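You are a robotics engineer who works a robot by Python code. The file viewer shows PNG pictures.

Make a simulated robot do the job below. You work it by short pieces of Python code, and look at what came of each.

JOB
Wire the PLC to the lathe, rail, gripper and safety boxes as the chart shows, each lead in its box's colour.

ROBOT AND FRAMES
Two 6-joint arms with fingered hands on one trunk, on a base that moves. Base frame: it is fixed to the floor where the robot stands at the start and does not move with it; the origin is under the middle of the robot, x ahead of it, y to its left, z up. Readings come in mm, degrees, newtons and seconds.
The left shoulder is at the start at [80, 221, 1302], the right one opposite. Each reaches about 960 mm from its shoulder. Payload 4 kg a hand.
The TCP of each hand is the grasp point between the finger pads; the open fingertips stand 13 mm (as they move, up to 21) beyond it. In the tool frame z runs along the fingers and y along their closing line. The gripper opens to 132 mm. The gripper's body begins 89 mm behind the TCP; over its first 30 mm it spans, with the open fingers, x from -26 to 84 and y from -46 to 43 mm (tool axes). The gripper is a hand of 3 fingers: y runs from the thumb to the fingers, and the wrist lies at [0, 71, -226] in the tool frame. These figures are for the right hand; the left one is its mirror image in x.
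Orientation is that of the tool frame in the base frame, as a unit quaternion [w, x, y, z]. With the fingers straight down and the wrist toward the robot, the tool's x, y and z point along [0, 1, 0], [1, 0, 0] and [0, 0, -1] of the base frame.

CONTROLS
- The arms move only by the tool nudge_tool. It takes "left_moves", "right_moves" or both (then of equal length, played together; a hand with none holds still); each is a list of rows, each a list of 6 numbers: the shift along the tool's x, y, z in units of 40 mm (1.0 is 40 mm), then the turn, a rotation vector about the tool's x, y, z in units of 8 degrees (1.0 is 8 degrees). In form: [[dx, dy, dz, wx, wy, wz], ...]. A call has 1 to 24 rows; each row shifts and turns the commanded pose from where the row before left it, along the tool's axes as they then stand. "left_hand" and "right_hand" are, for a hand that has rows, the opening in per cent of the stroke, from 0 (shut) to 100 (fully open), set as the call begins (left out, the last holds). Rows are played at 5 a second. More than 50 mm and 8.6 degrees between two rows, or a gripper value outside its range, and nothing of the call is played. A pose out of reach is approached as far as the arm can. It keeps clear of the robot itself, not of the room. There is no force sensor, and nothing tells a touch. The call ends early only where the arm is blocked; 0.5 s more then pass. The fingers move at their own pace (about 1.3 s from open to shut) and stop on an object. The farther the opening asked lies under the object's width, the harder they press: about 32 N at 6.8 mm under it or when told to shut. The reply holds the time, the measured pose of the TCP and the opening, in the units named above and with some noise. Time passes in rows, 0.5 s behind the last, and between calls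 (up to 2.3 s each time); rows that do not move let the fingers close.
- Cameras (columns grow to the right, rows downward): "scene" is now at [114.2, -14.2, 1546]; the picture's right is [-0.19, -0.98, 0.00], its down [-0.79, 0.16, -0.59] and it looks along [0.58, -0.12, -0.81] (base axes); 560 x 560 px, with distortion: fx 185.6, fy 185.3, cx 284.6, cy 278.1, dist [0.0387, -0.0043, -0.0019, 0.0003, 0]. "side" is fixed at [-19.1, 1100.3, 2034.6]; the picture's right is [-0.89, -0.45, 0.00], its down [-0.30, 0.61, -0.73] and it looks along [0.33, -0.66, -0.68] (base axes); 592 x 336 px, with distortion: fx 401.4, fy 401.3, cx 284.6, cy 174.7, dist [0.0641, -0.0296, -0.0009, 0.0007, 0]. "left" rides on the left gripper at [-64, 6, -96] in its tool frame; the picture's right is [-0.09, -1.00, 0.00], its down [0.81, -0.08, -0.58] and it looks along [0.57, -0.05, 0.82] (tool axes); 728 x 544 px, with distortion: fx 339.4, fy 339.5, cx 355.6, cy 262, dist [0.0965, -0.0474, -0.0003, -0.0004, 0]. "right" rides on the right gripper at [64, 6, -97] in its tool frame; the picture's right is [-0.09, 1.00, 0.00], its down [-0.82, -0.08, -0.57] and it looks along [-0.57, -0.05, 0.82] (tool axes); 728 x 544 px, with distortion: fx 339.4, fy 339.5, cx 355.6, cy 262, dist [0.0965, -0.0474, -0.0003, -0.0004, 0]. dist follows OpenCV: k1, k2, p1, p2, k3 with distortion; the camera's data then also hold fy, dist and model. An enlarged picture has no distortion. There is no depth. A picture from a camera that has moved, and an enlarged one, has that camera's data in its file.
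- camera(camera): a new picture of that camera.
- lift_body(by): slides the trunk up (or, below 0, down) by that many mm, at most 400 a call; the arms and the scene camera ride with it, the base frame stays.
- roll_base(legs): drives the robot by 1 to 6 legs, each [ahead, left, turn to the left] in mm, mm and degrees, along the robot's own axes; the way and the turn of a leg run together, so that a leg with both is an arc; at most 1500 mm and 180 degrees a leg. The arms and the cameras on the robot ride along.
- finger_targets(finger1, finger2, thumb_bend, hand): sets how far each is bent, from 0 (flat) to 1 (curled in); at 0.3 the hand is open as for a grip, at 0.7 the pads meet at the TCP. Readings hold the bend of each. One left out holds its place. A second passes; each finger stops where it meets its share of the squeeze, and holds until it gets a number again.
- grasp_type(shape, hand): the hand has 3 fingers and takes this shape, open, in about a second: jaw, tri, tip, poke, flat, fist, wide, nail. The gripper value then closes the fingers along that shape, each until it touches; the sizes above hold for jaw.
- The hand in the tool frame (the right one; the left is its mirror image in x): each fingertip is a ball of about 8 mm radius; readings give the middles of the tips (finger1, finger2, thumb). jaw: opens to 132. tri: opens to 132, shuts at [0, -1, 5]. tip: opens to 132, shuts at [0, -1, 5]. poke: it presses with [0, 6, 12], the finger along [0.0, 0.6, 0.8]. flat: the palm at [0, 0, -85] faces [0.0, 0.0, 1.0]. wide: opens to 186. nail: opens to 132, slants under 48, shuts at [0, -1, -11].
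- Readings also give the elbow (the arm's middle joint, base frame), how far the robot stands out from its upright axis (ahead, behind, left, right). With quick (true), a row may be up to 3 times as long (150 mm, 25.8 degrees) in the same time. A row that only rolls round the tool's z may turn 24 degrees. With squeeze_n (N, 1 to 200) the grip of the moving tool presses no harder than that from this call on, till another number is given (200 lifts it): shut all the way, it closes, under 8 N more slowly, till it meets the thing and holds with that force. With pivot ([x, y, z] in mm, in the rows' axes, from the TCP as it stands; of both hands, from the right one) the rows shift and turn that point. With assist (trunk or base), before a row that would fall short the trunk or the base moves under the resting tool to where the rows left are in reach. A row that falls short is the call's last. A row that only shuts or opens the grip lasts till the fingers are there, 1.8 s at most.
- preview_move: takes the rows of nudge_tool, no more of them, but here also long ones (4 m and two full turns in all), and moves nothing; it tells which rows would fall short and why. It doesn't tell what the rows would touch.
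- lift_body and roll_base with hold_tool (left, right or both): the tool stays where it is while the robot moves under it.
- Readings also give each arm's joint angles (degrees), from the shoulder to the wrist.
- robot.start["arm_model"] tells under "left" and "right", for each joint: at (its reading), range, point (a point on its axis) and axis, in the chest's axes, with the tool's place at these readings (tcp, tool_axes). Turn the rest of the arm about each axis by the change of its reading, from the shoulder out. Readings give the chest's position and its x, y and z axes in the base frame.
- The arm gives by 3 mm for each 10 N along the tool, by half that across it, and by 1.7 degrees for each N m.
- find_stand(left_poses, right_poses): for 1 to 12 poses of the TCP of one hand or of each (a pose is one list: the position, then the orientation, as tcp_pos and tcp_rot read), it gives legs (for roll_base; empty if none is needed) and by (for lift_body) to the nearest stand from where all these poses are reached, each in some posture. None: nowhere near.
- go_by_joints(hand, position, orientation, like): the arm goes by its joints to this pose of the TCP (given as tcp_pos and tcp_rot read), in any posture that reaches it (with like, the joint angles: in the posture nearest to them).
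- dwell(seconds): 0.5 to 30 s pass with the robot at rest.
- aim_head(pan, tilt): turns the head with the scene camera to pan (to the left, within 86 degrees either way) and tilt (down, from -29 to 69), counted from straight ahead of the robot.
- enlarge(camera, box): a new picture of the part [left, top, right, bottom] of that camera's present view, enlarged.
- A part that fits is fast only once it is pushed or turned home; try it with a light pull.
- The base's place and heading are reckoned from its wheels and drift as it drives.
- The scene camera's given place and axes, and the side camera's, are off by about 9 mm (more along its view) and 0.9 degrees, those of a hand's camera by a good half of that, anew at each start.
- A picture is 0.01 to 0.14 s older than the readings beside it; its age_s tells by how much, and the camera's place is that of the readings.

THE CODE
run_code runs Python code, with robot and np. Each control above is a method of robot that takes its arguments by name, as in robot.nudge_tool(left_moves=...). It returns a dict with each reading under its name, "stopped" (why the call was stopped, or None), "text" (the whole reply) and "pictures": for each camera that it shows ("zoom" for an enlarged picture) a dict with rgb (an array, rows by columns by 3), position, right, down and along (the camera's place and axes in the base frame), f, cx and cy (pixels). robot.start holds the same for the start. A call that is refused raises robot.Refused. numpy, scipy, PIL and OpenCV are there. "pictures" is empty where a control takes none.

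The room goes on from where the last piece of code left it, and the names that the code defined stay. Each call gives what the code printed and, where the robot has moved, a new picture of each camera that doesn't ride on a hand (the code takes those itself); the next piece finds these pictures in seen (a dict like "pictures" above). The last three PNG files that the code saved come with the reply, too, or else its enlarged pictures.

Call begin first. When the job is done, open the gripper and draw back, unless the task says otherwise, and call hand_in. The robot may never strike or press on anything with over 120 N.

Request:
begin()

```text
The code runs in /workdir/runs/start0.
clock: 0.0
left_tcp_pos: [531.6, 687.6, 898.7]
left_tcp_rot: [-0.003, 0.685, 0.685, 0.248]
left_grip_width: 131.7
left_shape: jaw
left_bend: [0.3, 0.3, 0.3]
left_fingertips: [[-11.7, 74.3, 5.2], [12.1, 73.7, 5.0], [-0.2, -74.7, 3.5]]
left_joint angles: [41.0, 36.5, 0.0, 76.5, -29.9, -113.7, -46.0]
left_elbow: [271.6, 387.2, 1025.6]
right_tcp_pos: [249.6, -229.0, 1356.0]
right_tcp_rot: [0.0, 0.707, 0.707, -0.002]
right_grip_width: 131.8
right_shape: jaw
right_bend: [0.3, 0.3, 0.3]
right_fingertips: [[11.8, 73.9, 5.0], [-12.5, 73.4, 5.8], [0.7, -75.3, 3.6]]
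right_joint angles: [2.4, 79.1, 0.0, 130.9, 1.6, 110.1, -1.3]
right_elbow: [454.7, -234.8, 1268.4]
trunk travel left (down, up): [-554.0, 286.0]
robot x, y, heading: [-3.2, 0.0, -0.0]
stands out: [616.0, 290.0, 706.0, 294.0]
chest position: [4.4, 0.6, 1302.1]
chest axes: [[1.0, 0.0, -0.0029], [0.0, 1.0, -0.001], [0.0029, 0.001, 1.0]]
head pan, tilt: [-11.2, 53.5]
at 0 s; pictures: scene, side
```

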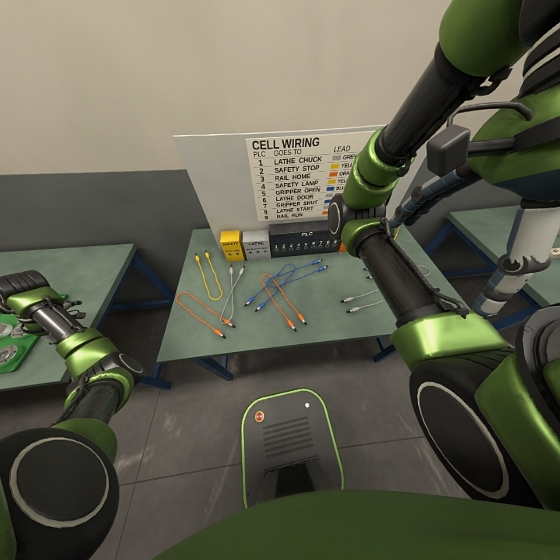

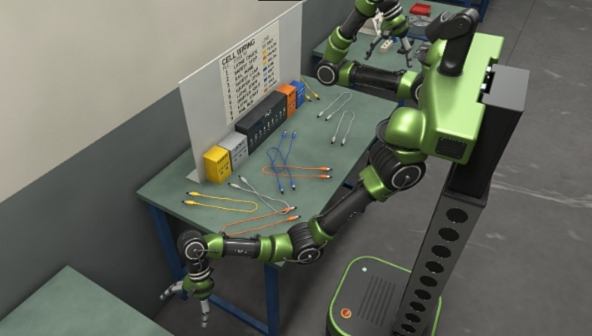

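```python
print(robot.start.keys())
print(robot.start['arm_model'])
from PIL import Image
r=robot.enlarge(camera='scene', box=[230,120,380,270])
print(r['text'])
r=robot.enlarge(camera='scene', box=[160,210,400,370])
r=robot.enlarge(camera='side', box=[170,20,390,240])
```

```text
dict_keys(['stopped', 'text', 'clock', 'left_tcp_pos', 'left_tcp_rot', 'left_grip_width', 'left_shape', 'left_bend', 'left_fingertips', 'left_joint angles', 'left_elbow', 'right_tcp_pos', 'right_tcp_rot', 'right_grip_width', 'right_shape', 'right_bend', 'right_fingertips', 'right_joint angles', 'right_elbow', 'trunk travel left (down, up)', 'robot x, y, heading', 'stands out', 'chest position', 'chest axes', 'head pan, tilt', 'pictures', 'arm_model'])
{'left': {'at': [41.01, 36.5, 0.0, 76.49, -29.93, -113.73, -45.98], 'range': [[-107.0, 107.0], [-66.0, 124.0], [0.0, 0.0], [2.0, 147.0], [-164.0, 164.0], [-115.0, 115.0], [-172.0, 172.0]], 'point': [[75.9, 219.4, 104.2], [76.2, 219.5, 0.6], [127.0, 263.5, -89.7], [268.3, 386.2, -277.6], [355.5, 462.0, -269.4], [516.8, 602.4, -178.0], [492.8, 623.8, -240.2]], 'axis': [[-0.0029, -0.001, 1.0], [0.6562, -0.7546, 0.0011], [0.0, 0.0, 0.0], [0.6562, -0.7546, 0.0011], [-0.6935, -0.6037, -0.3931], [0.717, -0.5256, -0.4578], [0.3429, -0.3058, 0.8882]], 'slides': [False, False, False, False, False, False, False], 'tcp': [527.1, 684.9, -399.3], 'tool_axes': [[-0.0619, 0.9361, 0.3462], [0.9385, -0.0635, 0.3395], [0.3398, 0.3459, -0.8746]]}, 'right': {'at': [2.36, 79.1, 0.0, 130.94, 1.61, 110.1, -1.26], 'range': [[-107.0, 107.0], [-66.0, 124.0], [0.0, 0.0], [2.0, 147.0], [-164.0, 164.0], [-115.0, 115.0], [-172.0, 172.0]], 'point': [[75.9, -222.3, 103.7], [76.2, -222.2, 0.1], [186.7, -226.7, -20.8], [451.4, -237.6, -32.5], [429.2, -236.8, 81.2], [312.3, -232.2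, 282.2], [267.5, -232.2, 228.4]], 'axis': [[0.0029, 0.001, -1.0], [-0.0412, -0.9991, -0.0011], [0.0, 0.0, 0.0], [-0.0412, -0.9991, -0.0011], [-0.5026, 0.0198, 0.8643], [-0.017, -0.9998, 0.013], [-0.6391, 0.0009, -0.7692]], 'slides': [False, False, False, False, False, False, False], 'tcp': [242.7, -232.0, 56.3], 'tool_axes': [[0.0001, 1.0, 0.001], [1.0, -0.0001, 0.0049], [0.0049, 0.001, -1.0]]}}
3.76 times; it has an f, cx and cy of its own
at 0 s; pictures: 002_zoom.png, 003_zoom.png, 004_zoom.png
```

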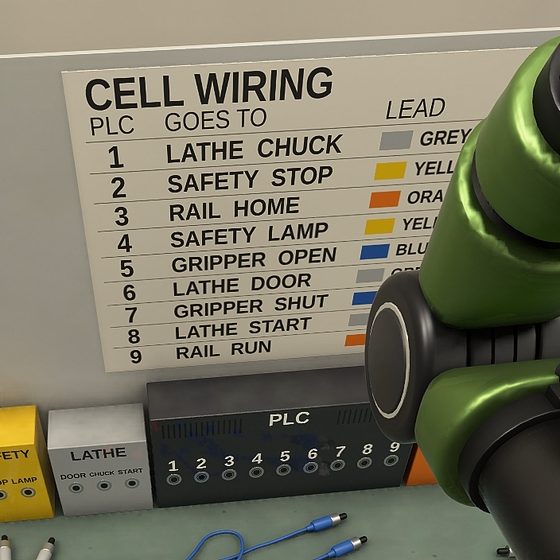

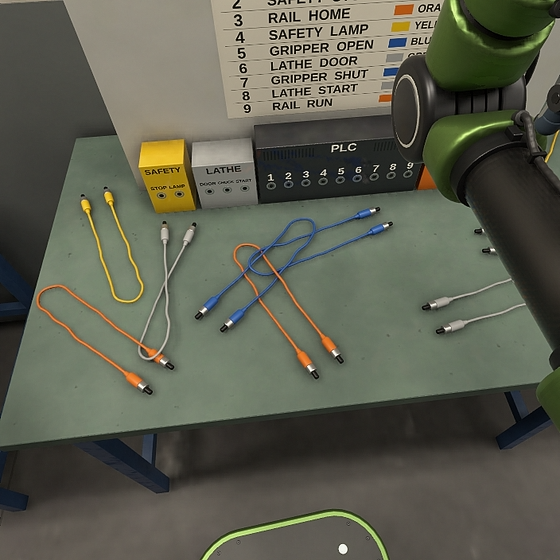

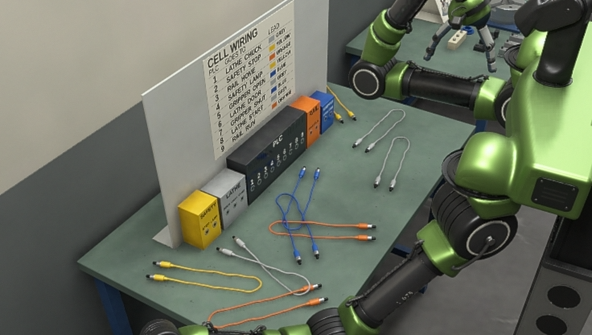

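```python
import cv2, json
from scipy.spatial.transform import Rotation as Rot
np.set_printoptions(precision=1, suppress=True, linewidth=150)
def save(p,name):
    Image.fromarray(np.asarray(p['rgb'] if isinstance(p,dict) else p).astype(np.uint8)).save(name)
for c in ['left','right']:
    r=robot.camera(camera=c)
    print(r['text'])
    p=r['pictures'][c]
    print({k:v for k,v in p.items() if k!='rgb'})
    save(p,c+'.png')
print({k:v for k,v in robot.start['pictures']['scene'].items() if k!='rgb'})
print([m for m in dir(robot) if not m.startswith('_')])
```

```text
taken
{'position': array([509.1, 594.6, 961.4]), 'right': array([-0.9, -0. , -0.4]), 'down': array([-0.3,  0.6,  0.8]), 'along': array([ 0.2,  0.8, -0.5]), 'f': 339.4, 'cx': 355.6, 'cy': 262.0, 'fy': 339.5, 'dist': array([ 0.1, -0. , -0. , -0. ,  0. ]), 'model': 'radial', 'age_s': 0.129}
taken
{'position': array([ 257. , -165. , 1453.4]), 'right': array([ 1. , -0.1, -0. ]), 'down': array([-0.1, -0.8,  0.6]), 'along': array([-0.1, -0.6, -0.8]), 'f': 339.4, 'cx': 355.6, 'cy': 262.0, 'fy': 339.5, 'dist': array([ 0.1, -0. , -0. , -0. ,  0. ]), 'model': 'radial', 'age_s': 0.127}
{'position': array([ 114.2,  -14.2, 1546. ]), 'right': array([-0.2, -1. ,  0. ]), 'down': array([-0.8,  0.2, -0.6]), 'along': array([ 0.6, -0.1, -0.8]), 'f': 185.6, 'cx': 284.6, 'cy': 278.1, 'fy': 185.3, 'dist': array([ 0., -0., -0.,  0.,  0.]), 'model': 'radial', 'age_s': 0.129}
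['Refused', 'start']
at 0 s; pictures: left.png, right.png
```

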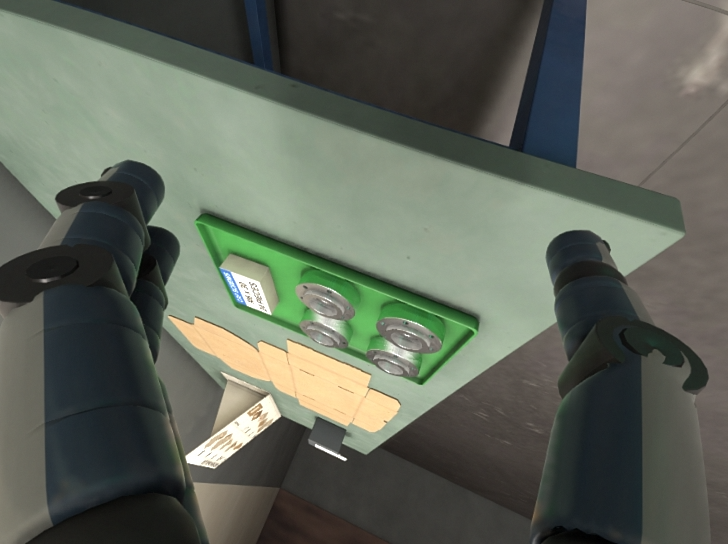

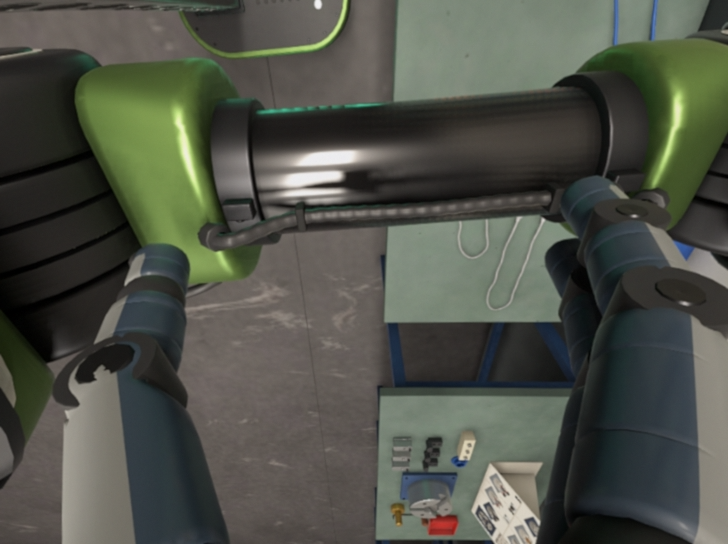

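```python
lib = r'''
import numpy as np, cv2
from PIL import Image, ImageDraw
from scipy.spatial.transform import Rotation as Rot
def save(p,name):
    Image.fromarray(np.asarray(p['rgb'] if isinstance(p,dict) else p).astype(np.uint8)).save(name)
def camK(p):
    K=np.array([[p['f'],0,p['cx']],[0,p.get('fy',p['f']),p['cy']],[0,0,1.]])
    d=np.array(p['dist'],float) if p.get('dist') is not None else np.zeros(5)
    R=np.array([p['right'],p['down'],p['along']],float).T
    return K,d,R,np.array(p['position'],float)
def ray(p,uv):
    K,d,R,o=camK(p)
    n=cv2.undistortPointsIter(np.array([[uv]],float),K,d,None,None,(3,50,1e-9))[0,0]
    v=R@np.array([n[0],n[1],1.]); return o,v/np.linalg.norm(v)
def proj(p,X):
    K,d,R,o=camK(p)
    X=np.atleast_2d(np.array(X,float))
    Xc=(X-o)@R
    uv,_=cv2.projectPoints(Xc,np.zeros(3),np.zeros(3),K,d)
    uv=uv[:,0,:]
    return uv[0] if len(uv)==1 else uv
def onz(p,uv,z):
    o,v=ray(p,uv); return o+v*(z-o[2])/v[2]
def onplane(p,uv,P,n):
    o,v=ray(p,uv); return o+v*np.dot(np.array(P)-o,n)/np.dot(v,n)
def tri(*obs):
    A=np.zeros((3,3));b=np.zeros(3);rs=[]
    for p,uv in obs:
        o,v=ray(p,uv);M=np.eye(3)-np.outer(v,v);A+=M;b+=M@o;rs.append((o,M))
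    X=np.linalg.solve(A,b)
    return X,[round(float(np.linalg.norm(M@(X-o))),1) for o,M in rs]
def q2R(q): return Rot.from_quat([q[1],q[2],q[3],q[0]]).as_matrix()
def R2q(R):
    q=Rot.from_matrix(R).as_quat(); return [float(q[3]),float(q[0]),float(q[1]),float(q[2])]
def unit(v):
    v=np.array(v,float); return v/np.linalg.norm(v)
'''
open('lib.py','w').write(lib); exec(lib)
S=robot.start['pictures']['scene']; D=robot.start['pictures']['side']
z1=robot.enlarge(camera='scene', box=[170,220,290,340])['pictures']['zoom']
z2=robot.enlarge(camera='side', box=[170,130,290,250])['pictures']['zoom']
print(z1['rgb'].shape,z2['rgb'].shape)
```

```text
(560, 560, 3) (335, 592, 3)
at 0 s; pictures: 007_zoom.png, 008_zoom.png
```

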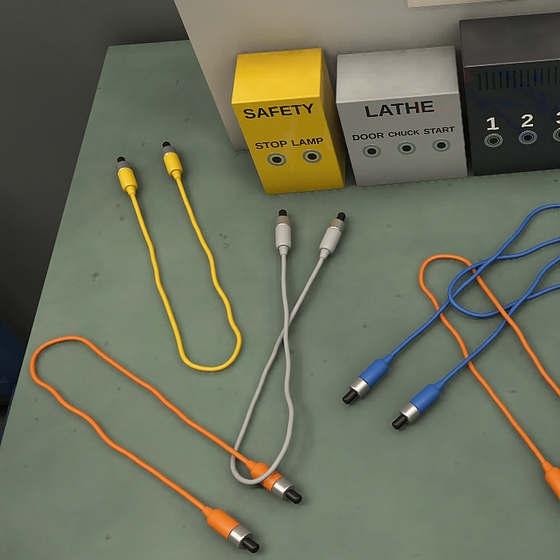

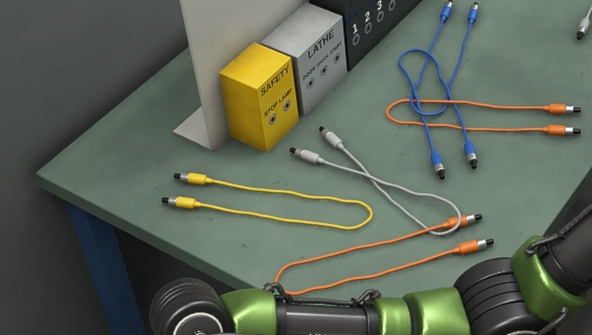

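```python
pairs={'ytip1':((121,159),(175,176)),'ytip2':((166,145),(163,200)),
'gtip1':((283,212),(291,150)),'gtip2':((342,215),(320,129)),
'otip1':((299,500),(481,216)),'otip2':((256,549),(493,241)),
'btip1':((346,401),(443,178)),'btip2':((395,426),(475,168)),
'stop':((277,159),(272,119)),'lamp':((311,156),(287,105)),
'door':((372,151),(311,83)),'chuck':((406,148),(324,71)),'start':((441,145),(336,58)),'p1':((493,140),(356,39)),
'ytopFL':((232,103),(256,90)),'ytopFR':((320,96),(291,57)),'ybotFL':((265,194),(266,152)),'ytopBL':((238,54),(220,72)),'tablecorner':((108,46),(37,174))}
for k,(a,b) in pairs.items(): print(k,*tri((z1,a),(z2,b)))
```

```text
ytip1 [818.2 278.1 896.7] [10.7, 10.7]
ytip2 [881.5 260.4 823.4] [8.4, 8.4]
gtip1 [733.1 123.2 861.1] [1.6, 1.6]
gtip2 [718.2  63.8 860.6] [2.0, 2.0]
otip1 [417.7 118.8 863.8] [2.8, 2.8]
otip2 [383.1 153.6 864.1] [2.4, 2.4]
btip1 [500.9  74.7 862.8] [2.0, 2.0]
btip2 [468.2  34.9 862.8] [1.8, 1.8]
stop [764.5 118.  906.8] [1.9, 1.9]
lamp [759.8  83.7 909.1] [2.0, 2.0]
door [755.5  22.8 908. ] [1.6, 1.6]
chuck [753.2 -11.6 907.5] [1.4, 1.4]
start [752.4 -47.4 906.8] [2.2, 2.2]
p1 [ 746.5 -100.6  909.4] [2.2, 2.2]
ytopFL [767.2 142.  982.8] [0.8, 0.8]
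ytopFR [759.5  60.  985.3] [1.8, 1.8]
ybotFL [765.6 141.7 858. ] [2.3, 2.3]
ytopBL [833.1 135.6 986.4] [1.0, 1.0]
tablecorner [1049.   327.4  852.8] [0.3, 0.3]
at 0 s; pictures: none, as the robot has not moved
```

```python
lib2 = r'''
from scipy.optimize import least_squares
AM=robot.start['arm_model']
ST={'r':robot.start}
def upd(r):
    if 'left_tcp_pos' in r: ST['r']=r
    return r
def pose(h):
    r=ST['r']; return np.array(r[h+'_tcp_pos'],float), q2R(r[h+'_tcp_rot'])
def joints(h): return np.array(ST['r'][h+'_joint angles'],float)
def chest():
    r=ST['r']; return np.array(r['chest position'],float), np.array(r['chest axes'],float).T
def fk_chest(h,q,pts=False):
    m=AM[h]; R=np.eye(3); t=np.zeros(3); P=[]
    for i in range(7):
        a=np.array(m['axis'][i]); p=np.array(m['point'][i])
        P.append(R@p+t)
        if np.linalg.norm(a)<.5: continue
        Ri=Rot.from_rotvec(a/np.linalg.norm(a)*np.radians(q[i]-m['at'][i])).as_matrix()
        t=t+R@(p-Ri@p); R=R@Ri
    T=R@np.array(m['tcp'])+t; RT=R@np.array(m['tool_axes']).T
    return (T,RT,np.array(P)) if pts else (T,RT)
def fk(h,q,ch=None):
    c,Rc=ch or chest(); T,R,P=fk_chest(h,q,True)
    return c+Rc@T, Rc@R, c+P@Rc.T
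IDX=[0,1,3,4,5,6]
def ik(h,p,R,q0,ch=None):
    rg=np.array(AM[h]['range'])[IDX]
    def full(x):
        q=np.zeros(7); q[IDX]=x; return q
    def f(x):
        T,RT,_=fk(h,full(x),ch)
        return np.r_[T-p, 300*Rot.from_matrix(RT@R.T).as_rotvec()]
    x0=np.clip(np.array(q0,float)[IDX],rg[:,0]+.01,rg[:,1]-.01)
    s=least_squares(f,x0,bounds=(rg[:,0],rg[:,1]),max_nfev=60)
    return full(s.x), float(np.linalg.norm(s.fun))
def ik_all(h,p,R,ch=None):
    out=[]
    for q5 in (-120,-40,40,120):
      for q6 in (-60,60):
        for q7 in (-100,100):
            q,e=ik(h,p,R,[0,30,0,70,q5,q6,q7],ch)
            if e<1 and not any(np.abs(q-o).max()<3 for o in out): out.append(q)
    return out
def margin(h,q):
    rg=np.array(AM[h]['range'])[IDX]; x=np.array(q)[IDX]
    return float(min((x-rg[:,0]).min(),(rg[:,1]-x).min()))
def Rz(a): return Rot.from_euler('z',a,degrees=True).as_matrix()
def Ry(a): return Rot.from_euler('y',a,degrees=True).as_matrix()
def Rx(a): return Rot.from_euler('x',a,degrees=True).as_matrix()
def grip_R(h,yaw,pitch=0,roll=0):
    # camera behind, looking along heading yaw; pitch>0: fingers lean forward (hand leans back)
    B=np.array([[-1,0,0],[0,1,0],[0,0,-1.]]).T if h=='right' else np.array([[1,0,0],[0,-1,0],[0,0,-1.]]).T
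    return Rz(yaw)@Rx(roll)@Ry(-pitch)@B
def rows_to(p0,R0,p1,R1,step=30,astep=6,n=None):
    rv=Rot.from_matrix(R0.T@R1).as_rotvec()
    if n is None: n=max(1,int(np.ceil(max(np.linalg.norm(p1-p0)/step,np.degrees(np.linalg.norm(rv))/astep))))
    rows=[];R=R0.copy();dR=Rot.from_rotvec(rv/n).as_matrix()
    for i in range(n):
        rows.append([float(x) for x in np.r_[R.T@(p1-p0)/n/40,np.degrees(rv)/n/8]]); R=R@dR
    return rows
def status(h):
    r=ST['r'];p,R=pose(h)
    print(h,'p',p,'q',joints(h),'w',r[h+'_grip_width'],'stopped',r.get('stopped'),'t',r['clock'])
'''
open('lib2.py','w').write(lib2); exec(lib2)
for h in ['left','right']:
    T,R,P=fk(h,joints(h)); print(T,pose(h)[0]); print(np.round(R-pose(h)[1],3).tolist()); print(P)
for h,y in [('right',-250),('right',-450),('right',-100),('left',100),('left',-50)]:
    for pitch in (0,20,45):
        print(h,y,pitch,[ (q.round().tolist()) for q in ik_all(h,np.array([700,y,908.]),grip_R(h,-4,pitch))])
```

```text
[530.6 685.  900.7] [531.6 687.6 898.7]
[[0.001, -0.001, 0.002], [-0.0, -0.003, 0.001], [0.002, 0.002, 0.001]]
[[  80.6  220.1 1405.9]
 [  80.6  220.1 1302.3]
 [ 131.1  264.  1211.8]
 [ 271.9  386.5 1023.3]
 [ 359.2  462.3 1031.2]
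 [ 520.7  602.7 1122.1]
 [ 496.6  624.1 1059.9]]
[ 247.3 -231.4 1358.1] [ 249.6 -229.  1356. ]
[[0.0, 0.0, 0.004], [0.0, -0.0, 0.003], [0.003, 0.004, -0.0]]
[[  80.6 -221.6 1405.8]
 [  80.6 -221.6 1302.2]
 [ 191.  -226.2 1281. ]
 [ 455.7 -237.3 1268.5]
 [ 433.9 -236.4 1382.3]
 [ 317.7 -231.5 1583.7]
 [ 272.7 -231.5 1530.1]]
right -250 0 [[-4.0, 44.0, 0.0, 64.0, -42.0, -109.0, -96.0], [-4.0, 44.0, 0.0, 64.0, 138.0, 109.0, 84.0]]
right -250 20 [[-5.0, 31.0, 0.0, 85.0, -43.0, -100.0, -88.0], [-5.0, 31.0, 0.0, 85.0, 137.0, 100.0, 92.0]]
right -250 45 [[-7.0, 17.0, 0.0, 99.0, -48.0, -82.0, -70.0], [-7.0, 17.0, 0.0, 99.0, 132.0, 82.0, 110.0]]
right -450 0 [[14.0, 48.0, 0.0, 57.0, -39.0, -95.0, -108.0], [14.0, 48.0, 0.0, 57.0, 141.0, 95.0, 72.0]]
right -450 20 [[16.0, 34.0, 0.0, 80.0, -35.0, -87.0, -101.0], [16.0, 34.0, 0.0, 81.0, 145.0, 87.0, 79.0]]
right -450 45 [[18.0, 19.0, 0.0, 95.0, -33.0, -67.0, -87.0], [18.0, 19.0, 0.0, 95.0, 147.0, 67.0, 93.0]]
right -100 0 [[-17.0, 50.0, 0.0, 53.0, -41.0, -114.0, -83.0], [-17.0, 50.0, 0.0, 54.0, 139.0, 114.0, 97.0]]
right -100 20 [[-20.0, 36.0, 0.0, 77.0, -47.0, -107.0, -76.0], [-20.0, 36.0, 0.0, 77.0, 133.0, 107.0, 104.0]]
right -100 45 [[-24.0, 22.0, 0.0, 90.0, -55.0, -92.0, -59.0], [-24.0, 22.0, 0.0, 91.0, 125.0, 92.0, 121.0]]
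left 100 0 [[-17.0, 48.0, 0.0, 58.0, -42.0, -110.0, -90.0], [-17.0, 48.0, 0.0, 58.0, 138.0, 110.0, 90.0]]
left 100 20 [[-19.0, 34.0, 0.0, 80.0, -45.0, -103.0, -83.0], [-19.0, 34.0, 0.0, 80.0, 135.0, 103.0, 97.0]]
left 100 45 [[-22.0, 20.0, 0.0, 95.0, -51.0, -86.0, -65.0], [-22.0, 20.0, 0.0, 95.0, 129.0, 86.0, 115.0]]
left -50 0 []
left -50 20 [[-32.0, 45.0, 0.0, 60.0, -46.0, -105.0, -67.0], [-32.0, 45.0, 0.0, 60.0, 134.0, 105.0, 113.0]]
left -50 45 [[-36.0, 31.0, 0.0, 77.0, -56.0, -93.0, -52.0], [-36.0, 31.0, 0.0, 77.0, 124.0, 93.0, 128.0]]
at 0 s; pictures: none, as the robot has not moved
```

```python
p=np.array([450,-560,1150.]);R=grip_R('right',0,20)
sol=ik_all('right',p,R);print(sol)
q=[s for s in sol if s[5]>0][0]
for t in np.linspace(0,1,6):
    T,_,P=fk('right',joints('right')*(1-t)+q*t);print(T,P[3],P[5])
r=upd(robot.go_by_joints(hand='right',position=p.tolist(),orientation=R2q(R),like=q.tolist()));print(r['text'])
```

```text
[]
Traceback (most recent call last):
  File "code6", line 4, in <module>
    q=[s for s in sol if s[5]>0][0]
      ~~~~~~~~~~~~~~~~~~~~~~~~~~^^^
IndexError: list index out of range
at 0 s; pictures: none, as the robot has not moved
```

```python
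for p in ([450,-560,1050.],[500,-600,1050.],[550,-600,1080.],[450,-650,1050]):
  for yaw,pitch in ((0,20),(0,45),(-30,45),(0,60)):
    print(p,yaw,pitch,[s.round().tolist() for s in ik_all('right',np.array(p),grip_R('right',yaw,pitch))])
```

```text
[450, -560, 1050.0] 0 20 [[42.0, 26.0, 0.0, 125.0, -18.0, -109.0, -138.0], [43.0, 26.0, 0.0, 125.0, 162.0, 109.0, 42.0]]
[450, -560, 1050.0] 0 45 [[52.0, 13.0, 0.0, 134.0, 2.0, -89.0, -124.0]]
[450, -560, 1050.0] -30 45 [[37.0, 12.0, 0.0, 135.0, -36.0, -97.0, -101.0], [37.0, 12.0, 0.0, 135.0, 144.0, 97.0, 79.0]]
[450, -560, 1050.0] 0 60 [[57.0, 4.0, 0.0, 135.0, 12.0, -72.0, -119.0]]
[500, -600, 1050.0] 0 20 [[42.0, 32.0, 0.0, 113.0, -18.0, -103.0, -135.0], [42.0, 32.0, 0.0, 113.0, 162.0, 103.0, 45.0]]
[500, -600, 1050.0] 0 45 [[50.0, 20.0, 0.0, 122.0, -0.0, -85.0, -123.0]]
[500, -600, 1050.0] -30 45 [[37.0, 19.0, 0.0, 124.0, -35.0, -93.0, -98.0], [37.0, 19.0, 0.0, 124.0, 145.0, 93.0, 82.0]]
[500, -600, 1050.0] 0 60 [[54.0, 12.0, 0.0, 124.0, 10.0, -69.0, -118.0]]
[550, -600, 1080.0] 0 20 [[38.0, 39.0, 0.0, 105.0, -21.0, -103.0, -133.0], [38.0, 39.0, 0.0, 105.0, 159.0, 103.0, 47.0]]
[550, -600, 1080.0] 0 45 [[45.0, 27.0, 0.0, 117.0, -4.0, -87.0, -120.0]]
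[550, -600, 1080.0] -30 45 [[33.0, 27.0, 0.0, 117.0, -38.0, -96.0, -97.0], [33.0, 27.0, 0.0, 117.0, 142.0, 96.0, 83.0]]
[550, -600, 1080.0] 0 60 [[48.0, 19.0, 0.0, 120.0, 4.0, -71.0, -113.0]]
[450, -650, 1050] 0 20 [[51.0, 32.0, 0.0, 112.0, -12.0, -102.0, -140.0]]
[450, -650, 1050] 0 45 [[60.0, 21.0, 0.0, 120.0, 8.0, -85.0, -129.0]]
[450, -650, 1050] -30 45 [[47.0, 19.0, 0.0, 124.0, -27.0, -90.0, -104.0], [47.0, 19.0, 0.0, 124.0, 153.0, 90.0, 76.0]]
[450, -650, 1050] 0 60 [[64.0, 14.0, 0.0, 121.0, 20.0, -70.0, -125.0], [64.0, 14.0, 0.0, 121.0, -160.0, 70.0, 55.0]]
at 0 s; pictures: none, as the robot has not moved
```

```python
p=np.array([500,-650,1100.]);R=grip_R('right',-10,35)
sol=ik_all('right',p,R);print(sol)
q=[s for s in sol if s[5]<0][0]
for t in np.linspace(0,1,9):
    T,_,P=fk('right',joints('right')*(1-t)+q*t);print(T,P[3],P[5])
try:
    r=upd(robot.go_by_joints(hand='right',position=p.tolist(),orientation=R2q(R),like=q.tolist()));print(r['text'])
except robot.Refused as e: print('refused',e)
```

```text
[array([  47.9,   34.2,    0. ,  114.2,  -13.9,  -98.4, -123.3])]
[ 247.3 -231.4 1358.1] [ 455.7 -237.3 1268.5] [ 317.7 -231.5 1583.7]
[ 174.4 -207.4 1418. ] [ 447.3 -273.6 1232. ] [ 353.6 -260.3 1562.8]
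[ 174.6 -186.1 1528.9] [ 431.9 -307.6 1196.1] [ 383.9 -295.9 1536.6]
[ 263.8 -202.8 1637.3] [ 410.2 -338.  1161.2] [ 407.  -336.8 1505.3]
[ 411.3 -280.8 1682.7] [ 383.1 -363.5 1127.7] [ 421.7 -381.6 1469.2]
[ 553.5 -410.7 1627.6] [ 351.5 -383.2 1095.9] [ 427.1 -428.3 1428.6]
[ 626.7 -549.4 1477.1] [ 316.8 -396.3 1066. ] [ 422.7 -474.7 1383.9]
[ 602.5 -641.1 1278.7] [ 280.1 -402.4 1038.4] [ 408.5 -518.7 1335.8]
[ 500. -650. 1100.] [ 243.1 -401.2 1013.4] [ 384.9 -558.  1284.9]
refused it found no way there; nothing moved
at 0 s; pictures: scene, side
```

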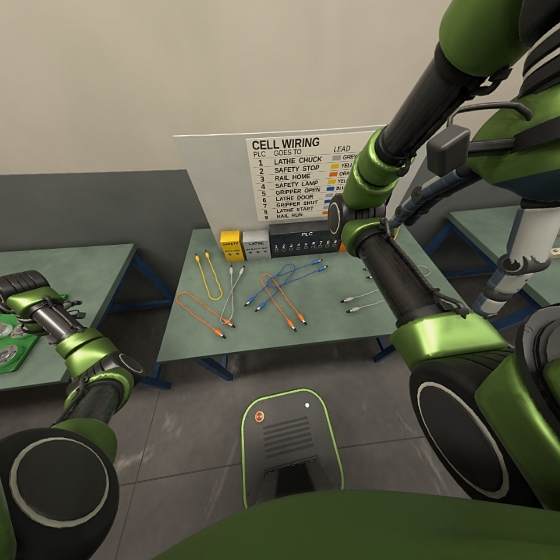

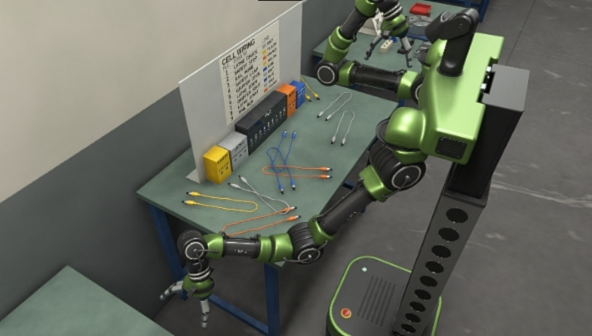

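```python
def goq(h,q):
    T,R,_=fk(h,q)
    r=upd(robot.go_by_joints(hand=h,position=T.tolist(),orientation=R2q(R),like=[float(x) for x in q])); status(h); return r
W=[[25,70,0,120,1.6,105,-1.3],[48,60,0,110,1.6,95,-10],[48,50,0,110,-5,55,-35],[48,45,0,110,-8,15,-60],[48,42,0,110,-10,-25,-80],[48,38,0,112,-12,-60,-100],q]
for w in W: print(fk('right',w)[0])
for w in W:
    try: goq('right',w)
    except robot.Refused as e: print('refused',e); break
```

```text
[ 246.  -302.2 1378.5]
[ 231.8 -374.7 1407.8]
[ 323.1 -384.5 1532.9]
[ 466.8 -513.1 1575.5]
[ 571.5 -655.3 1470.1]
[ 580.5 -707.1 1284.1]
[ 500. -650. 1100.]
right p [ 246.1 -301.  1377.5] q [ 25.4  70.3   0.  120.4   2.  104.6  -1.3] w 131.8 stopped None t 2.3
refused it found no way there; nothing moved
at 2 s; pictures: scene, side
```

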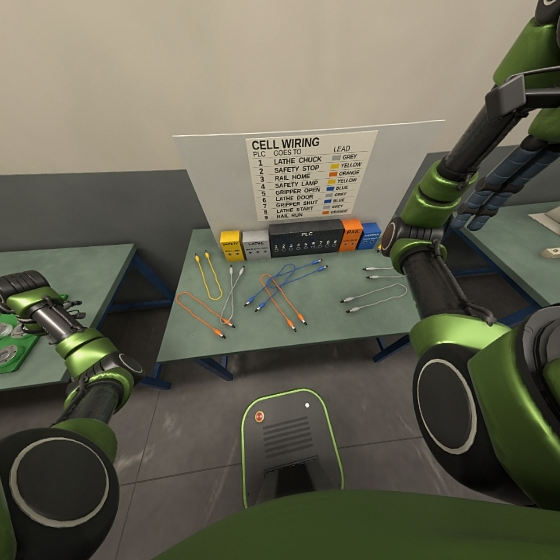

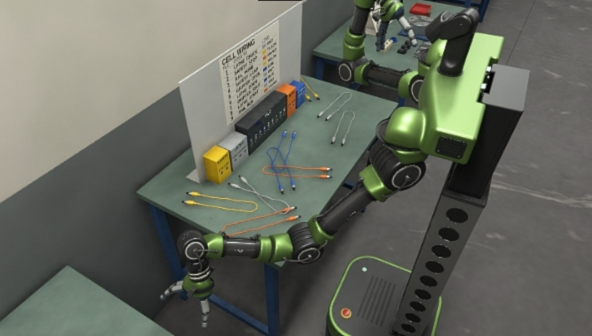

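```python
W=[[40,60,0,95,1.6,80,-10],[48,55,0,95,-5,45,-35],[48,50,0,95,-8,15,-60],[48,45,0,100,-10,-25,-80],[48,38,0,108,-12,-60,-100],q]
for w in W: print(fk('right',w)[0])
for w in W:
    try: goq('right',w)
    except robot.Refused as e: print('refused',e); break
a=robot.enlarge(camera='scene', box=[240,125,390,225])
b=robot.enlarge(camera='scene', box=[305,190,405,290])
c=robot.enlarge(camera='scene', box=[320,190,470,340])
```

```text
[ 310.  -402.4 1494. ]
[ 405.8 -479.  1584.7]
[ 536.9 -591.8 1562.7]
[ 612. -701. 1437.]
[ 591.  -719.5 1253.6]
[ 499.4 -649.9 1100.4]
refused it found no way there; nothing moved
at 2 s; pictures: scene, side, 015_zoom.png, 016_zoom.png, 017_zoom.png
```

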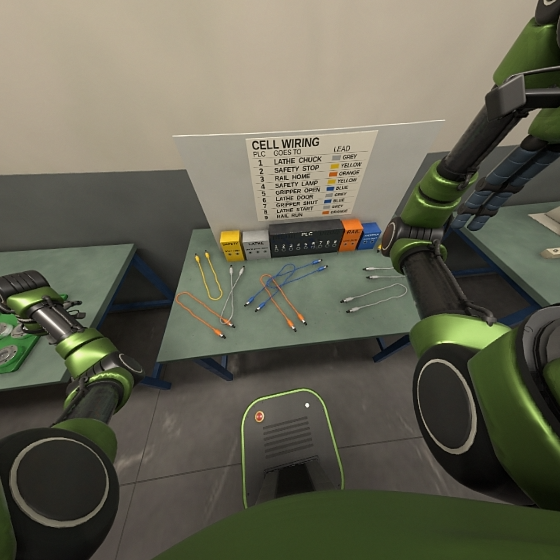

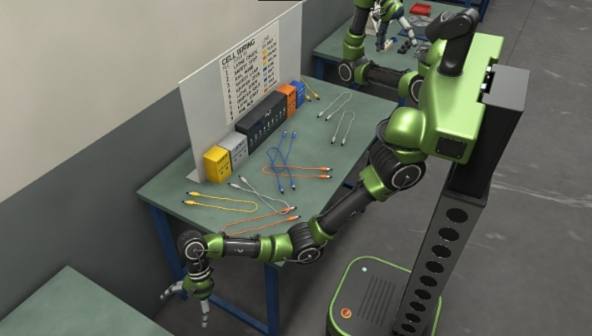

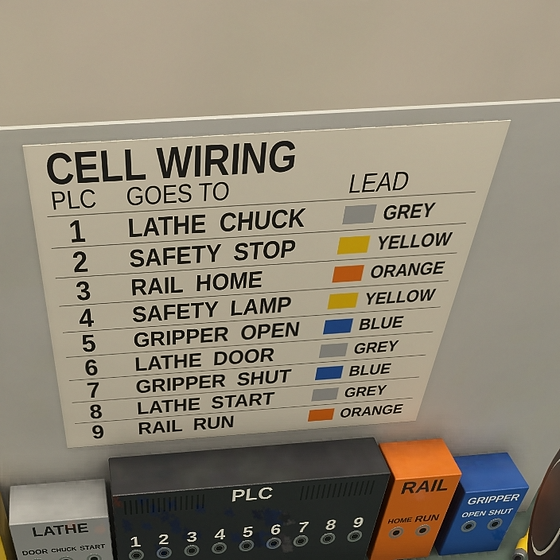

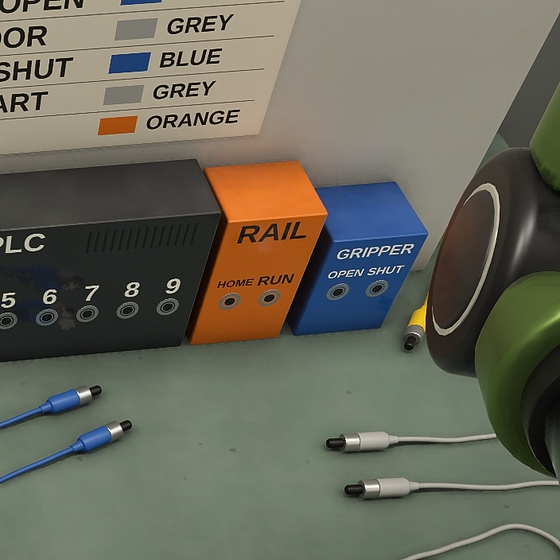

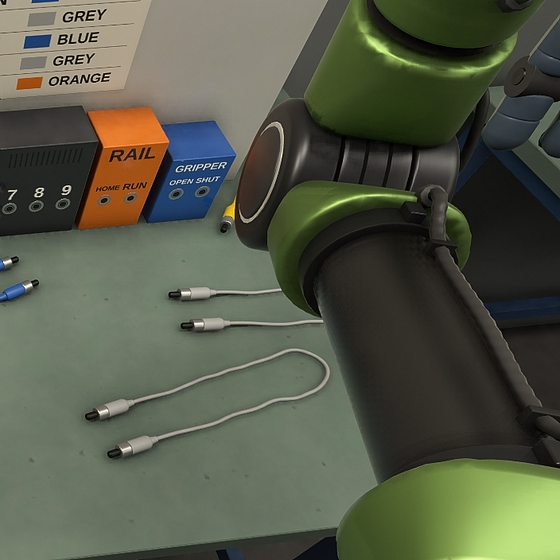

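```python
def path_rows(h,poses,step=35,astep=7):
    p,R=pose(h); rows=[]
    for (p1,R1) in poses:
        rows+=rows_to(p,R,np.array(p1,float),R1,step,astep); p,R=np.array(p1,float),R1
    return rows
def qpath(h,q1,n=6):
    q0=joints(h); return [fk(h,q0*(1-t)+np.array(q1)*t)[:2] for t in np.linspace(0,1,n+1)[1:]]
rows=path_rows('right',qpath('right',[45,58,0,95,1.6,60,-20],5)); print(len(rows))
r=robot.preview_move(right_moves=rows); print(r['text'])
```

```text
15
every row is in reach
right fingertips at the last pose, as now bent (base frame): [[344.0, -406.0, 1496.0], [323.0, -418.0, 1491.0], [334.0, -469.0, 1631.0]]
at 2 s; pictures: scene, side
```

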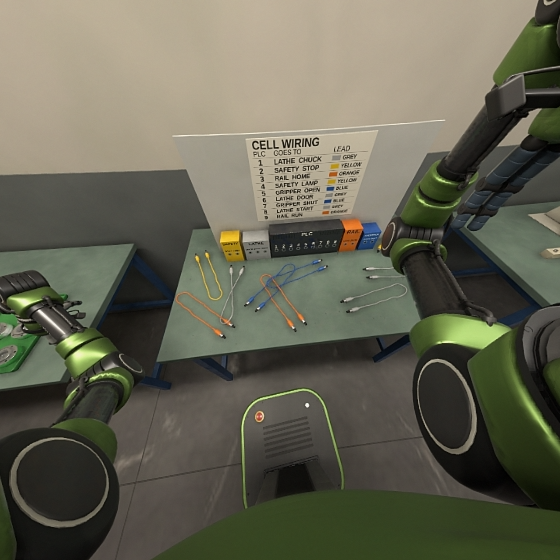

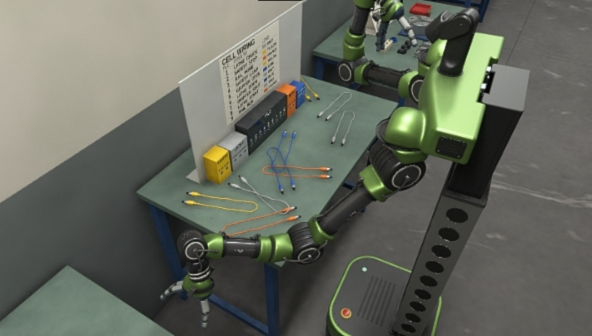

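```python
r=upd(robot.nudge_tool(right_moves=rows)); print(r['text'])
```

```text
clock: 6.7
left_tcp_pos: [531.1, 686.2, 898.8]
left_tcp_rot: [-0.005, 0.685, 0.685, 0.248]
left_grip_width: 131.7
left_shape: jaw
left_bend: [0.3, 0.3, 0.3]
left_fingertips: [[-11.7, 74.3, 5.2], [12.1, 73.7, 5.0], [-0.2, -74.7, 3.5]]
left_joint angles: [41.0, 36.6, 0.0, 76.4, -29.9, -113.8, -46.0]
left_elbow: [272.3, 388.2, 1023.0]
right_tcp_pos: [336.5, -444.7, 1559.9]
right_tcp_rot: [0.799, -0.537, -0.224, 0.149]
right_grip_width: 131.8
right_shape: jaw
right_bend: [0.3, 0.3, 0.3]
right_fingertips: [[11.8, 73.9, 5.0], [-12.5, 73.4, 5.8], [0.7, -75.3, 3.6]]
right_joint angles: [45.5, 57.9, 0.0, 95.1, 2.0, 59.7, -20.0]
right_elbow: [317.3, -463.1, 1135.3]
right joints allow a turn about the tool's z of: [130.0, -90.0]
trunk travel left (down, up): [-554.0, 286.0]
robot x, y, heading: [-3.2, 0.0, -0.0]
stands out: [616.0, 290.0, 705.0, 661.0]
chest position: [3.4, 0.5, 1301.3]
chest axes: [[1.0, 0.0, -0.0028], [0.0, 1.0, 0.0001], [0.0028, -0.0001, 1.0]]
head pan, tilt: [-11.2, 53.5]
at 7 s; pictures: scene, side
```

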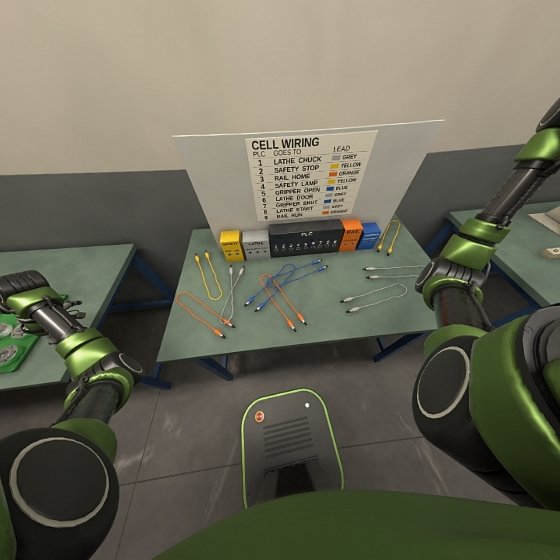

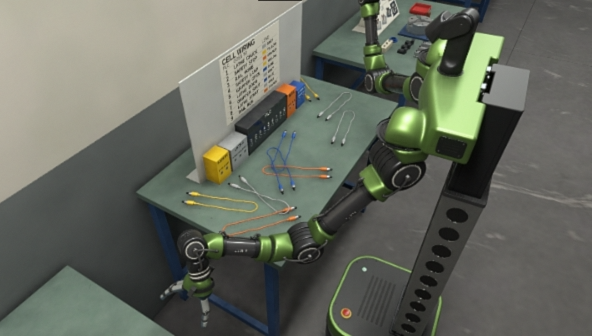

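```python
L0=robot.enlarge(camera='scene', box=[330,200,450,320])['pictures']['zoom']
L1=robot.enlarge(camera='scene', box=[230,225,350,345])['pictures']['zoom']
W=[[48,52,0,95,-5,25,-35],[48,45,0,100,-10,-25,-80],[48,38,0,108,-12,-60,-100],q]
for w in W:
    try: goq('right',w)
    except robot.Refused as e: print('refused',e); break
```

```text
right p [ 462.4 -548.2 1589.4] q [ 48.4  51.8   0.   95.4  -4.9  24.9 -34.7] w 131.8 stopped None t 8.3
right p [ 611.8 -701.  1435.5] q [ 48.5  44.8   0.  100.3  -8.8 -24.8 -80.6] w 131.8 stopped None t 10.2
right p [ 591.7 -720.2 1251.4] q [  48.4   37.7    0.   108.5  -11.7  -60.2 -100.1] w 131.8 stopped None t 11.8
right p [ 497.8 -650.1 1099.1] q [  48.4   33.8    0.   114.8  -13.3  -98.3 -123.3] w 131.8 stopped None t 13.3
at 13 s; pictures: scene, side, 023_zoom.png, 024_zoom.png
```

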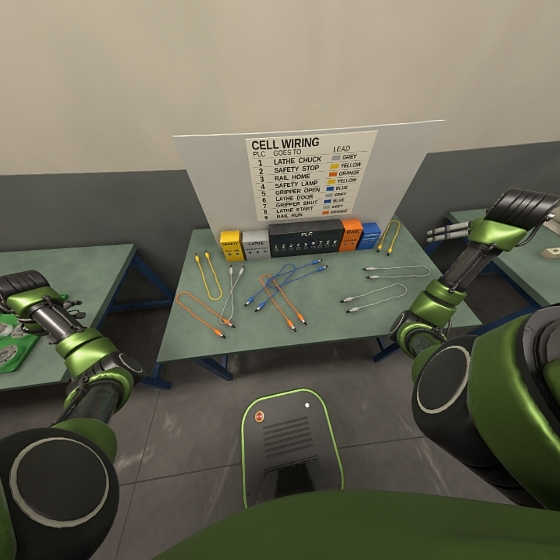

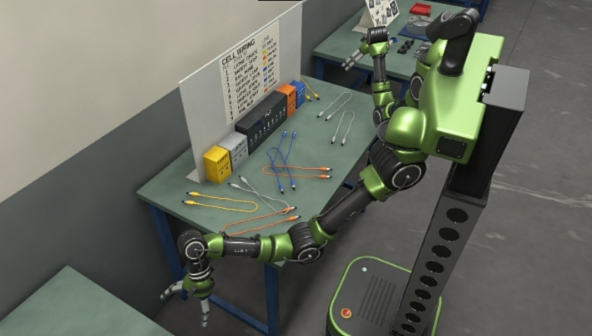

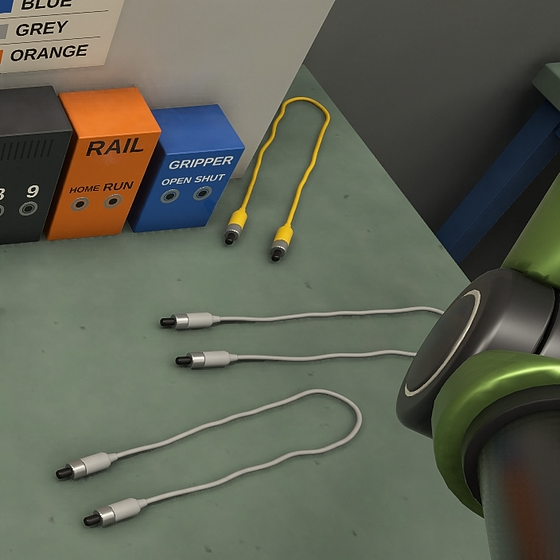

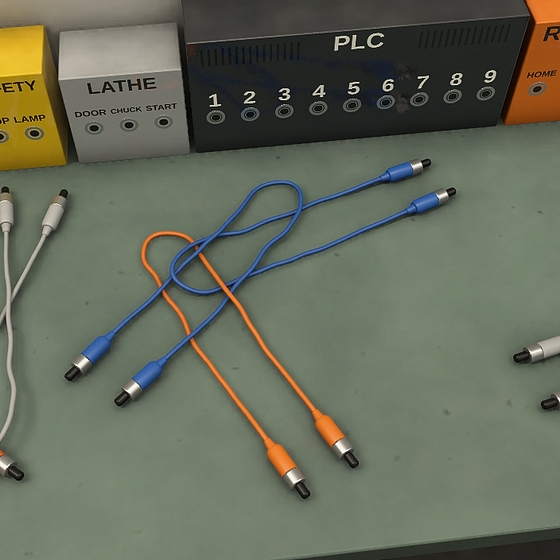

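```python
lib3=r'''
def topmap(pics,z=862,xr=(280,1080),yr=(-820,420),s=1.0,name='map.png',grid=True):
    xs=np.arange(xr[1],xr[0],-1/s); ys=np.arange(yr[1],yr[0],-1/s)
    X,Y=np.meshgrid(xs,ys,indexing='ij'); P=np.stack([X,Y,np.full_like(X,z)],-1).reshape(-1,3)
    out=np.zeros(X.shape+(3,),np.uint8); best=np.full(X.shape,-1.)
    for p in pics:
        K,d,R,o=camK(p); Pc=(P-o)@R; zc=np.maximum(Pc[:,2],1e-3); x=Pc[:,0]/zc;y=Pc[:,1]/zc;r2=x*x+y*y
        k=1+d[0]*r2+d[1]*r2*r2
        u=(K[0,0]*(x*k+2*d[2]*x*y+d[3]*(r2+2*x*x))+K[0,2]).reshape(X.shape).astype(np.float32)
        v=(K[1,1]*(y*k+d[2]*(r2+2*y*y)+2*d[3]*x*y)+K[1,2]).reshape(X.shape).astype(np.float32)
        H,W=p['rgb'].shape[:2]
        m=np.minimum(np.minimum(u,W-1-u),np.minimum(v,H-1-v)); m[((Pc[:,2]<=1)|(r2>3.5)).reshape(X.shape)]=-2
        im=cv2.remap(np.ascontiguousarray(p['rgb']).astype(np.uint8),u,v,cv2.INTER_CUBIC)
        sel=(m>best)&(m>=0); out[sel]=im[sel]; best[sel]=m[sel]
    im=Image.fromarray(out); dr=ImageDraw.Draw(im)
    if grid:
        g=100 if s<2 else (50 if s<4 else 10)
        for x in range(int(np.ceil(xr[0]/g))*g,int(xr[1])+1,g):
            dr.text((2,(xr[1]-x)*s-5),str(x),fill=(255,255,0))
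            for y in range(int(np.ceil(yr[0]/g))*g,int(yr[1])+1,g):
                u,v=(yr[1]-y)*s,(xr[1]-x)*s; a=3 if s<4 else 1; dr.line([u-a,v,u+a,v],fill=(255,0,255)); dr.line([u,v-a,u,v+a],fill=(255,0,255))
        for y in range(int(np.ceil(yr[0]/g))*g,int(yr[1])+1,g): dr.text(((yr[1]-y)*s-10,2),str(y),fill=(255,255,0))
    if name: im.save(name)
    return out
def zoomat(cam,X,half=50,ref=None):
    p=ref or robot.camera(camera=cam)['pictures'][cam]
    u,v=proj(p,X); H,W=p['rgb'].shape[:2]; hv=half*H/W
    u=min(max(u,half),W-half); v=min(max(v,hv),H-hv)
    return robot.enlarge(camera=cam,box=[float(u-half),float(v-hv),float(u+half),float(v+hv)])['pictures']['zoom']
def scenemap(**k):
    ref=robot.camera(camera='scene')['pictures']['scene']
    pics=[zoomat('scene',[x,y,860],55,ref) for x in (450,780) for y in (250,0,-250,-550)]
    topmap(pics,**k); return pics
'''
open('lib3.py','w').write(lib3); exec(lib3)
pics0=scenemap()
```

```text
at 13 s; pictures: map.png
```

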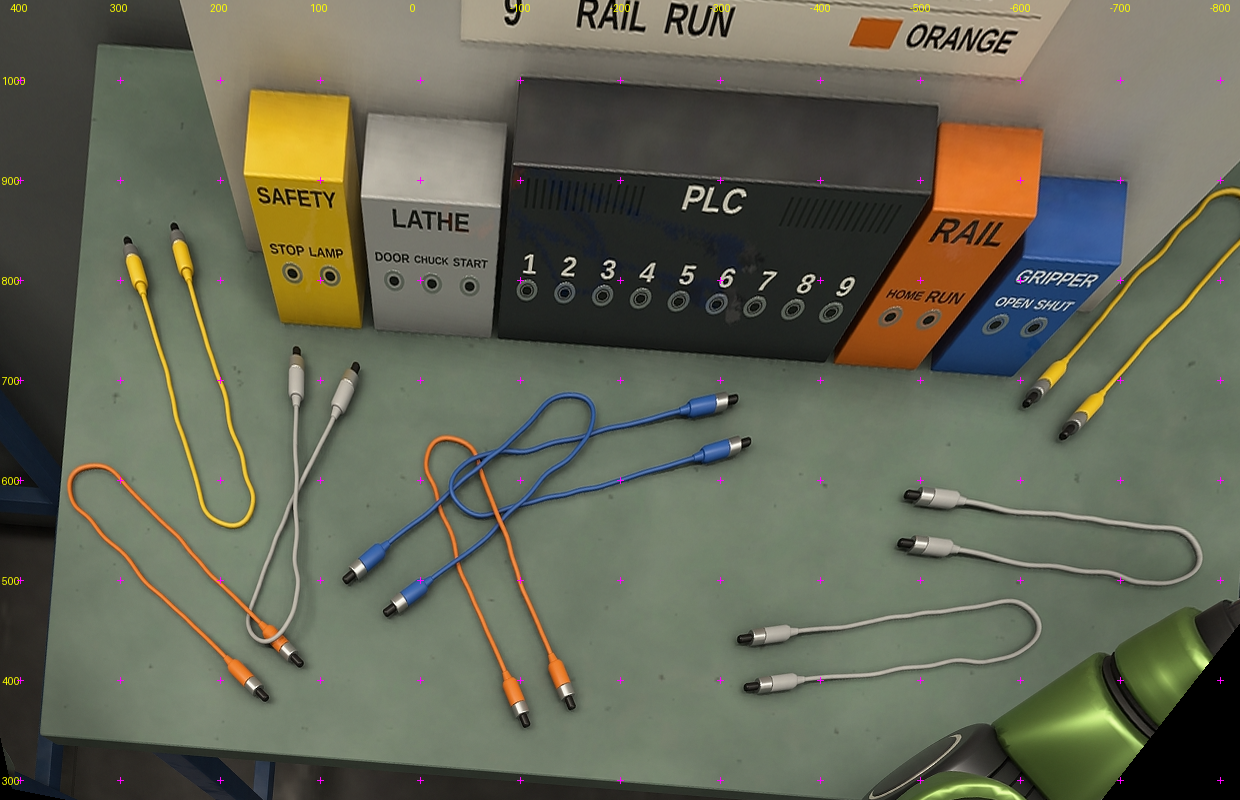

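```python
def reach(h,p,R,dz=0,dxy=(0,0),q0=None):
    c,Rc=chest(); ch=(c+np.array([dxy[0],dxy[1],dz]),Rc)
    best=None
    for s in ([0,40,0,70,-30,-95,-90],[0,40,0,70,30,-95,60],[0,40,0,70,0,-60,-160],[0,40,0,70,30,-95,160]):
        q,e=ik(h,np.array(p,float),R,s,ch)
        if e<1 and q[5]<0 and (best is None or margin(h,q)>margin(h,best)): best=q
    return best,ch
for dz in (0,100):
  for p in ([450,-350,870],[600,-300,870],[450,-100,870]):
    print(dz,p)
    for yaw in range(-180,180,30):
        qq,ch=reach('right',p,grip_R('right',yaw,0),dz)
        if qq is not None: print('   ',yaw,qq.round(),'elbow',fk('right',qq,ch)[2][3].round())
```

```text
0 [450, -350, 870]
    0 [   9.    5.    0.  119.  -43. -111. -120.] elbow [ 151. -232.  931.]
    30 [  11.    1.    0.  125.  -29.  -96. -142.] elbow [ 121. -230.  927.]
    60 [  17.   -2.    0.  128.   -9.  -87. -169.] elbow [ 103. -228.  925.]
    90 [ 23.  -2.   0. 128.  15. -88. 161.] elbow [ 105. -232.  925.]
    120 [  28.    2.    0.  124.   33. -100.  136.] elbow [ 124. -245.  928.]
0 [600, -300, 870]
    0 [   1.   26.    0.   90.  -43. -109. -108.] elbow [ 276. -224.  980.]
    30 [   2.   21.    0.   98.  -33.  -94. -132.] elbow [ 247. -227.  964.]
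    60 [   5.   17.    0.  103.  -16.  -83. -159.] elbow [ 226. -235.  954.]
    90 [ 10.  17.   0. 104.   6. -81. 171.] elbow [ 221. -246.  953.]
    120 [ 14.  19.   0. 101.  26. -89. 143.] elbow [ 232. -259.  959.]
    150 [  16.   23.    0.   94.   40. -102.  118.] elbow [ 256. -272.  972.]
0 [450, -100, 870]
    -180 [  -8.    5.    0.  120.   43. -112.  119.] elbow [ 151. -211.  931.]
    30 [ -29.    6.    0.  118.  -45. -115. -115.] elbow [ 149. -184.  933.]
    60 [ -27.    1.    0.  124.  -33.  -99. -136.] elbow [ 121. -200.  927.]
    90 [ -22.   -2.    0.  128.  -14.  -88. -162.] elbow [ 102. -212.  925.]
    120 [-16.  -2.   0. 128.   9. -87. 168.] elbow [ 101. -215.  925.]
    150 [-10.   0.   0. 125.  30. -96. 141.] elbow [ 120. -214.  927.]
100 [450, -350, 870]
    0 [   9.    0.    0.  108.  -40.  -98. -108.] elbow [ 117. -227. 1026.]
    30 [  11.   -5.    0.  113.  -29.  -81. -134.] elbow [  85. -222. 1024.]
    60 [  17.   -8.    0.  116.   -9.  -69. -167.] elbow [  67. -217. 1025.]
    90 [ 23.  -7.   0. 116.  15. -71. 157.] elbow [  70. -217. 1024.]
    120 [ 28.  -4.   0. 112.  33. -85. 126.] elbow [  91. -228. 1025.]
    150 [  30.    2.    0.  106.   41. -103.  102.] elbow [ 121. -245. 1027.]
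100 [600, -300, 870]
    -180 [  16.   26.    0.   73.   40. -107.   83.] elbow [ 270. -276. 1080.]
    -30 [   2.   28.    0.   69.  -38. -113.  -72.] elbow [ 292. -228. 1090.]
    0 [  1.  22.   0.  78. -40. -98. -98.] elbow [ 257. -224. 1069.]
    30 [   2.   17.    0.   87.  -34.  -81. -123.] elbow [ 224. -226. 1053.]
    60 [   5.   13.    0.   92.  -17.  -68. -154.] elbow [ 200. -233. 1044.]
    90 [ 10.  12.   0.  93.   7. -66. 169.] elbow [ 194. -241. 1043.]
    120 [ 14.  15.   0.  89.  27. -75. 136.] elbow [ 208. -253. 1048.]
    150 [ 16.  20.   0.  82.  39. -91. 108.] elbow [ 236. -266. 1061.]
100 [450, -100, 870]
    -180 [ -8.  -0.   0. 108.  40. -99. 107.] elbow [ 116. -216. 1026.]
    30 [ -29.    1.    0.  107.  -41. -103. -103.] elbow [ 119. -200. 1027.]
    60 [ -27.   -4.    0.  112.  -33.  -85. -127.] elbow [  88. -217. 1024.]
    90 [ -22.   -8.    0.  116.  -15.  -71. -158.] elbow [  67. -226. 1024.]
    120 [-16.  -8.   0. 116.  10. -69. 165.] elbow [  64. -225. 1025.]
    150 [-10.  -5.   0. 113.  30. -81. 133.] elbow [  83. -220. 1024.]
at 13 s; pictures: none, as the robot has not moved
```

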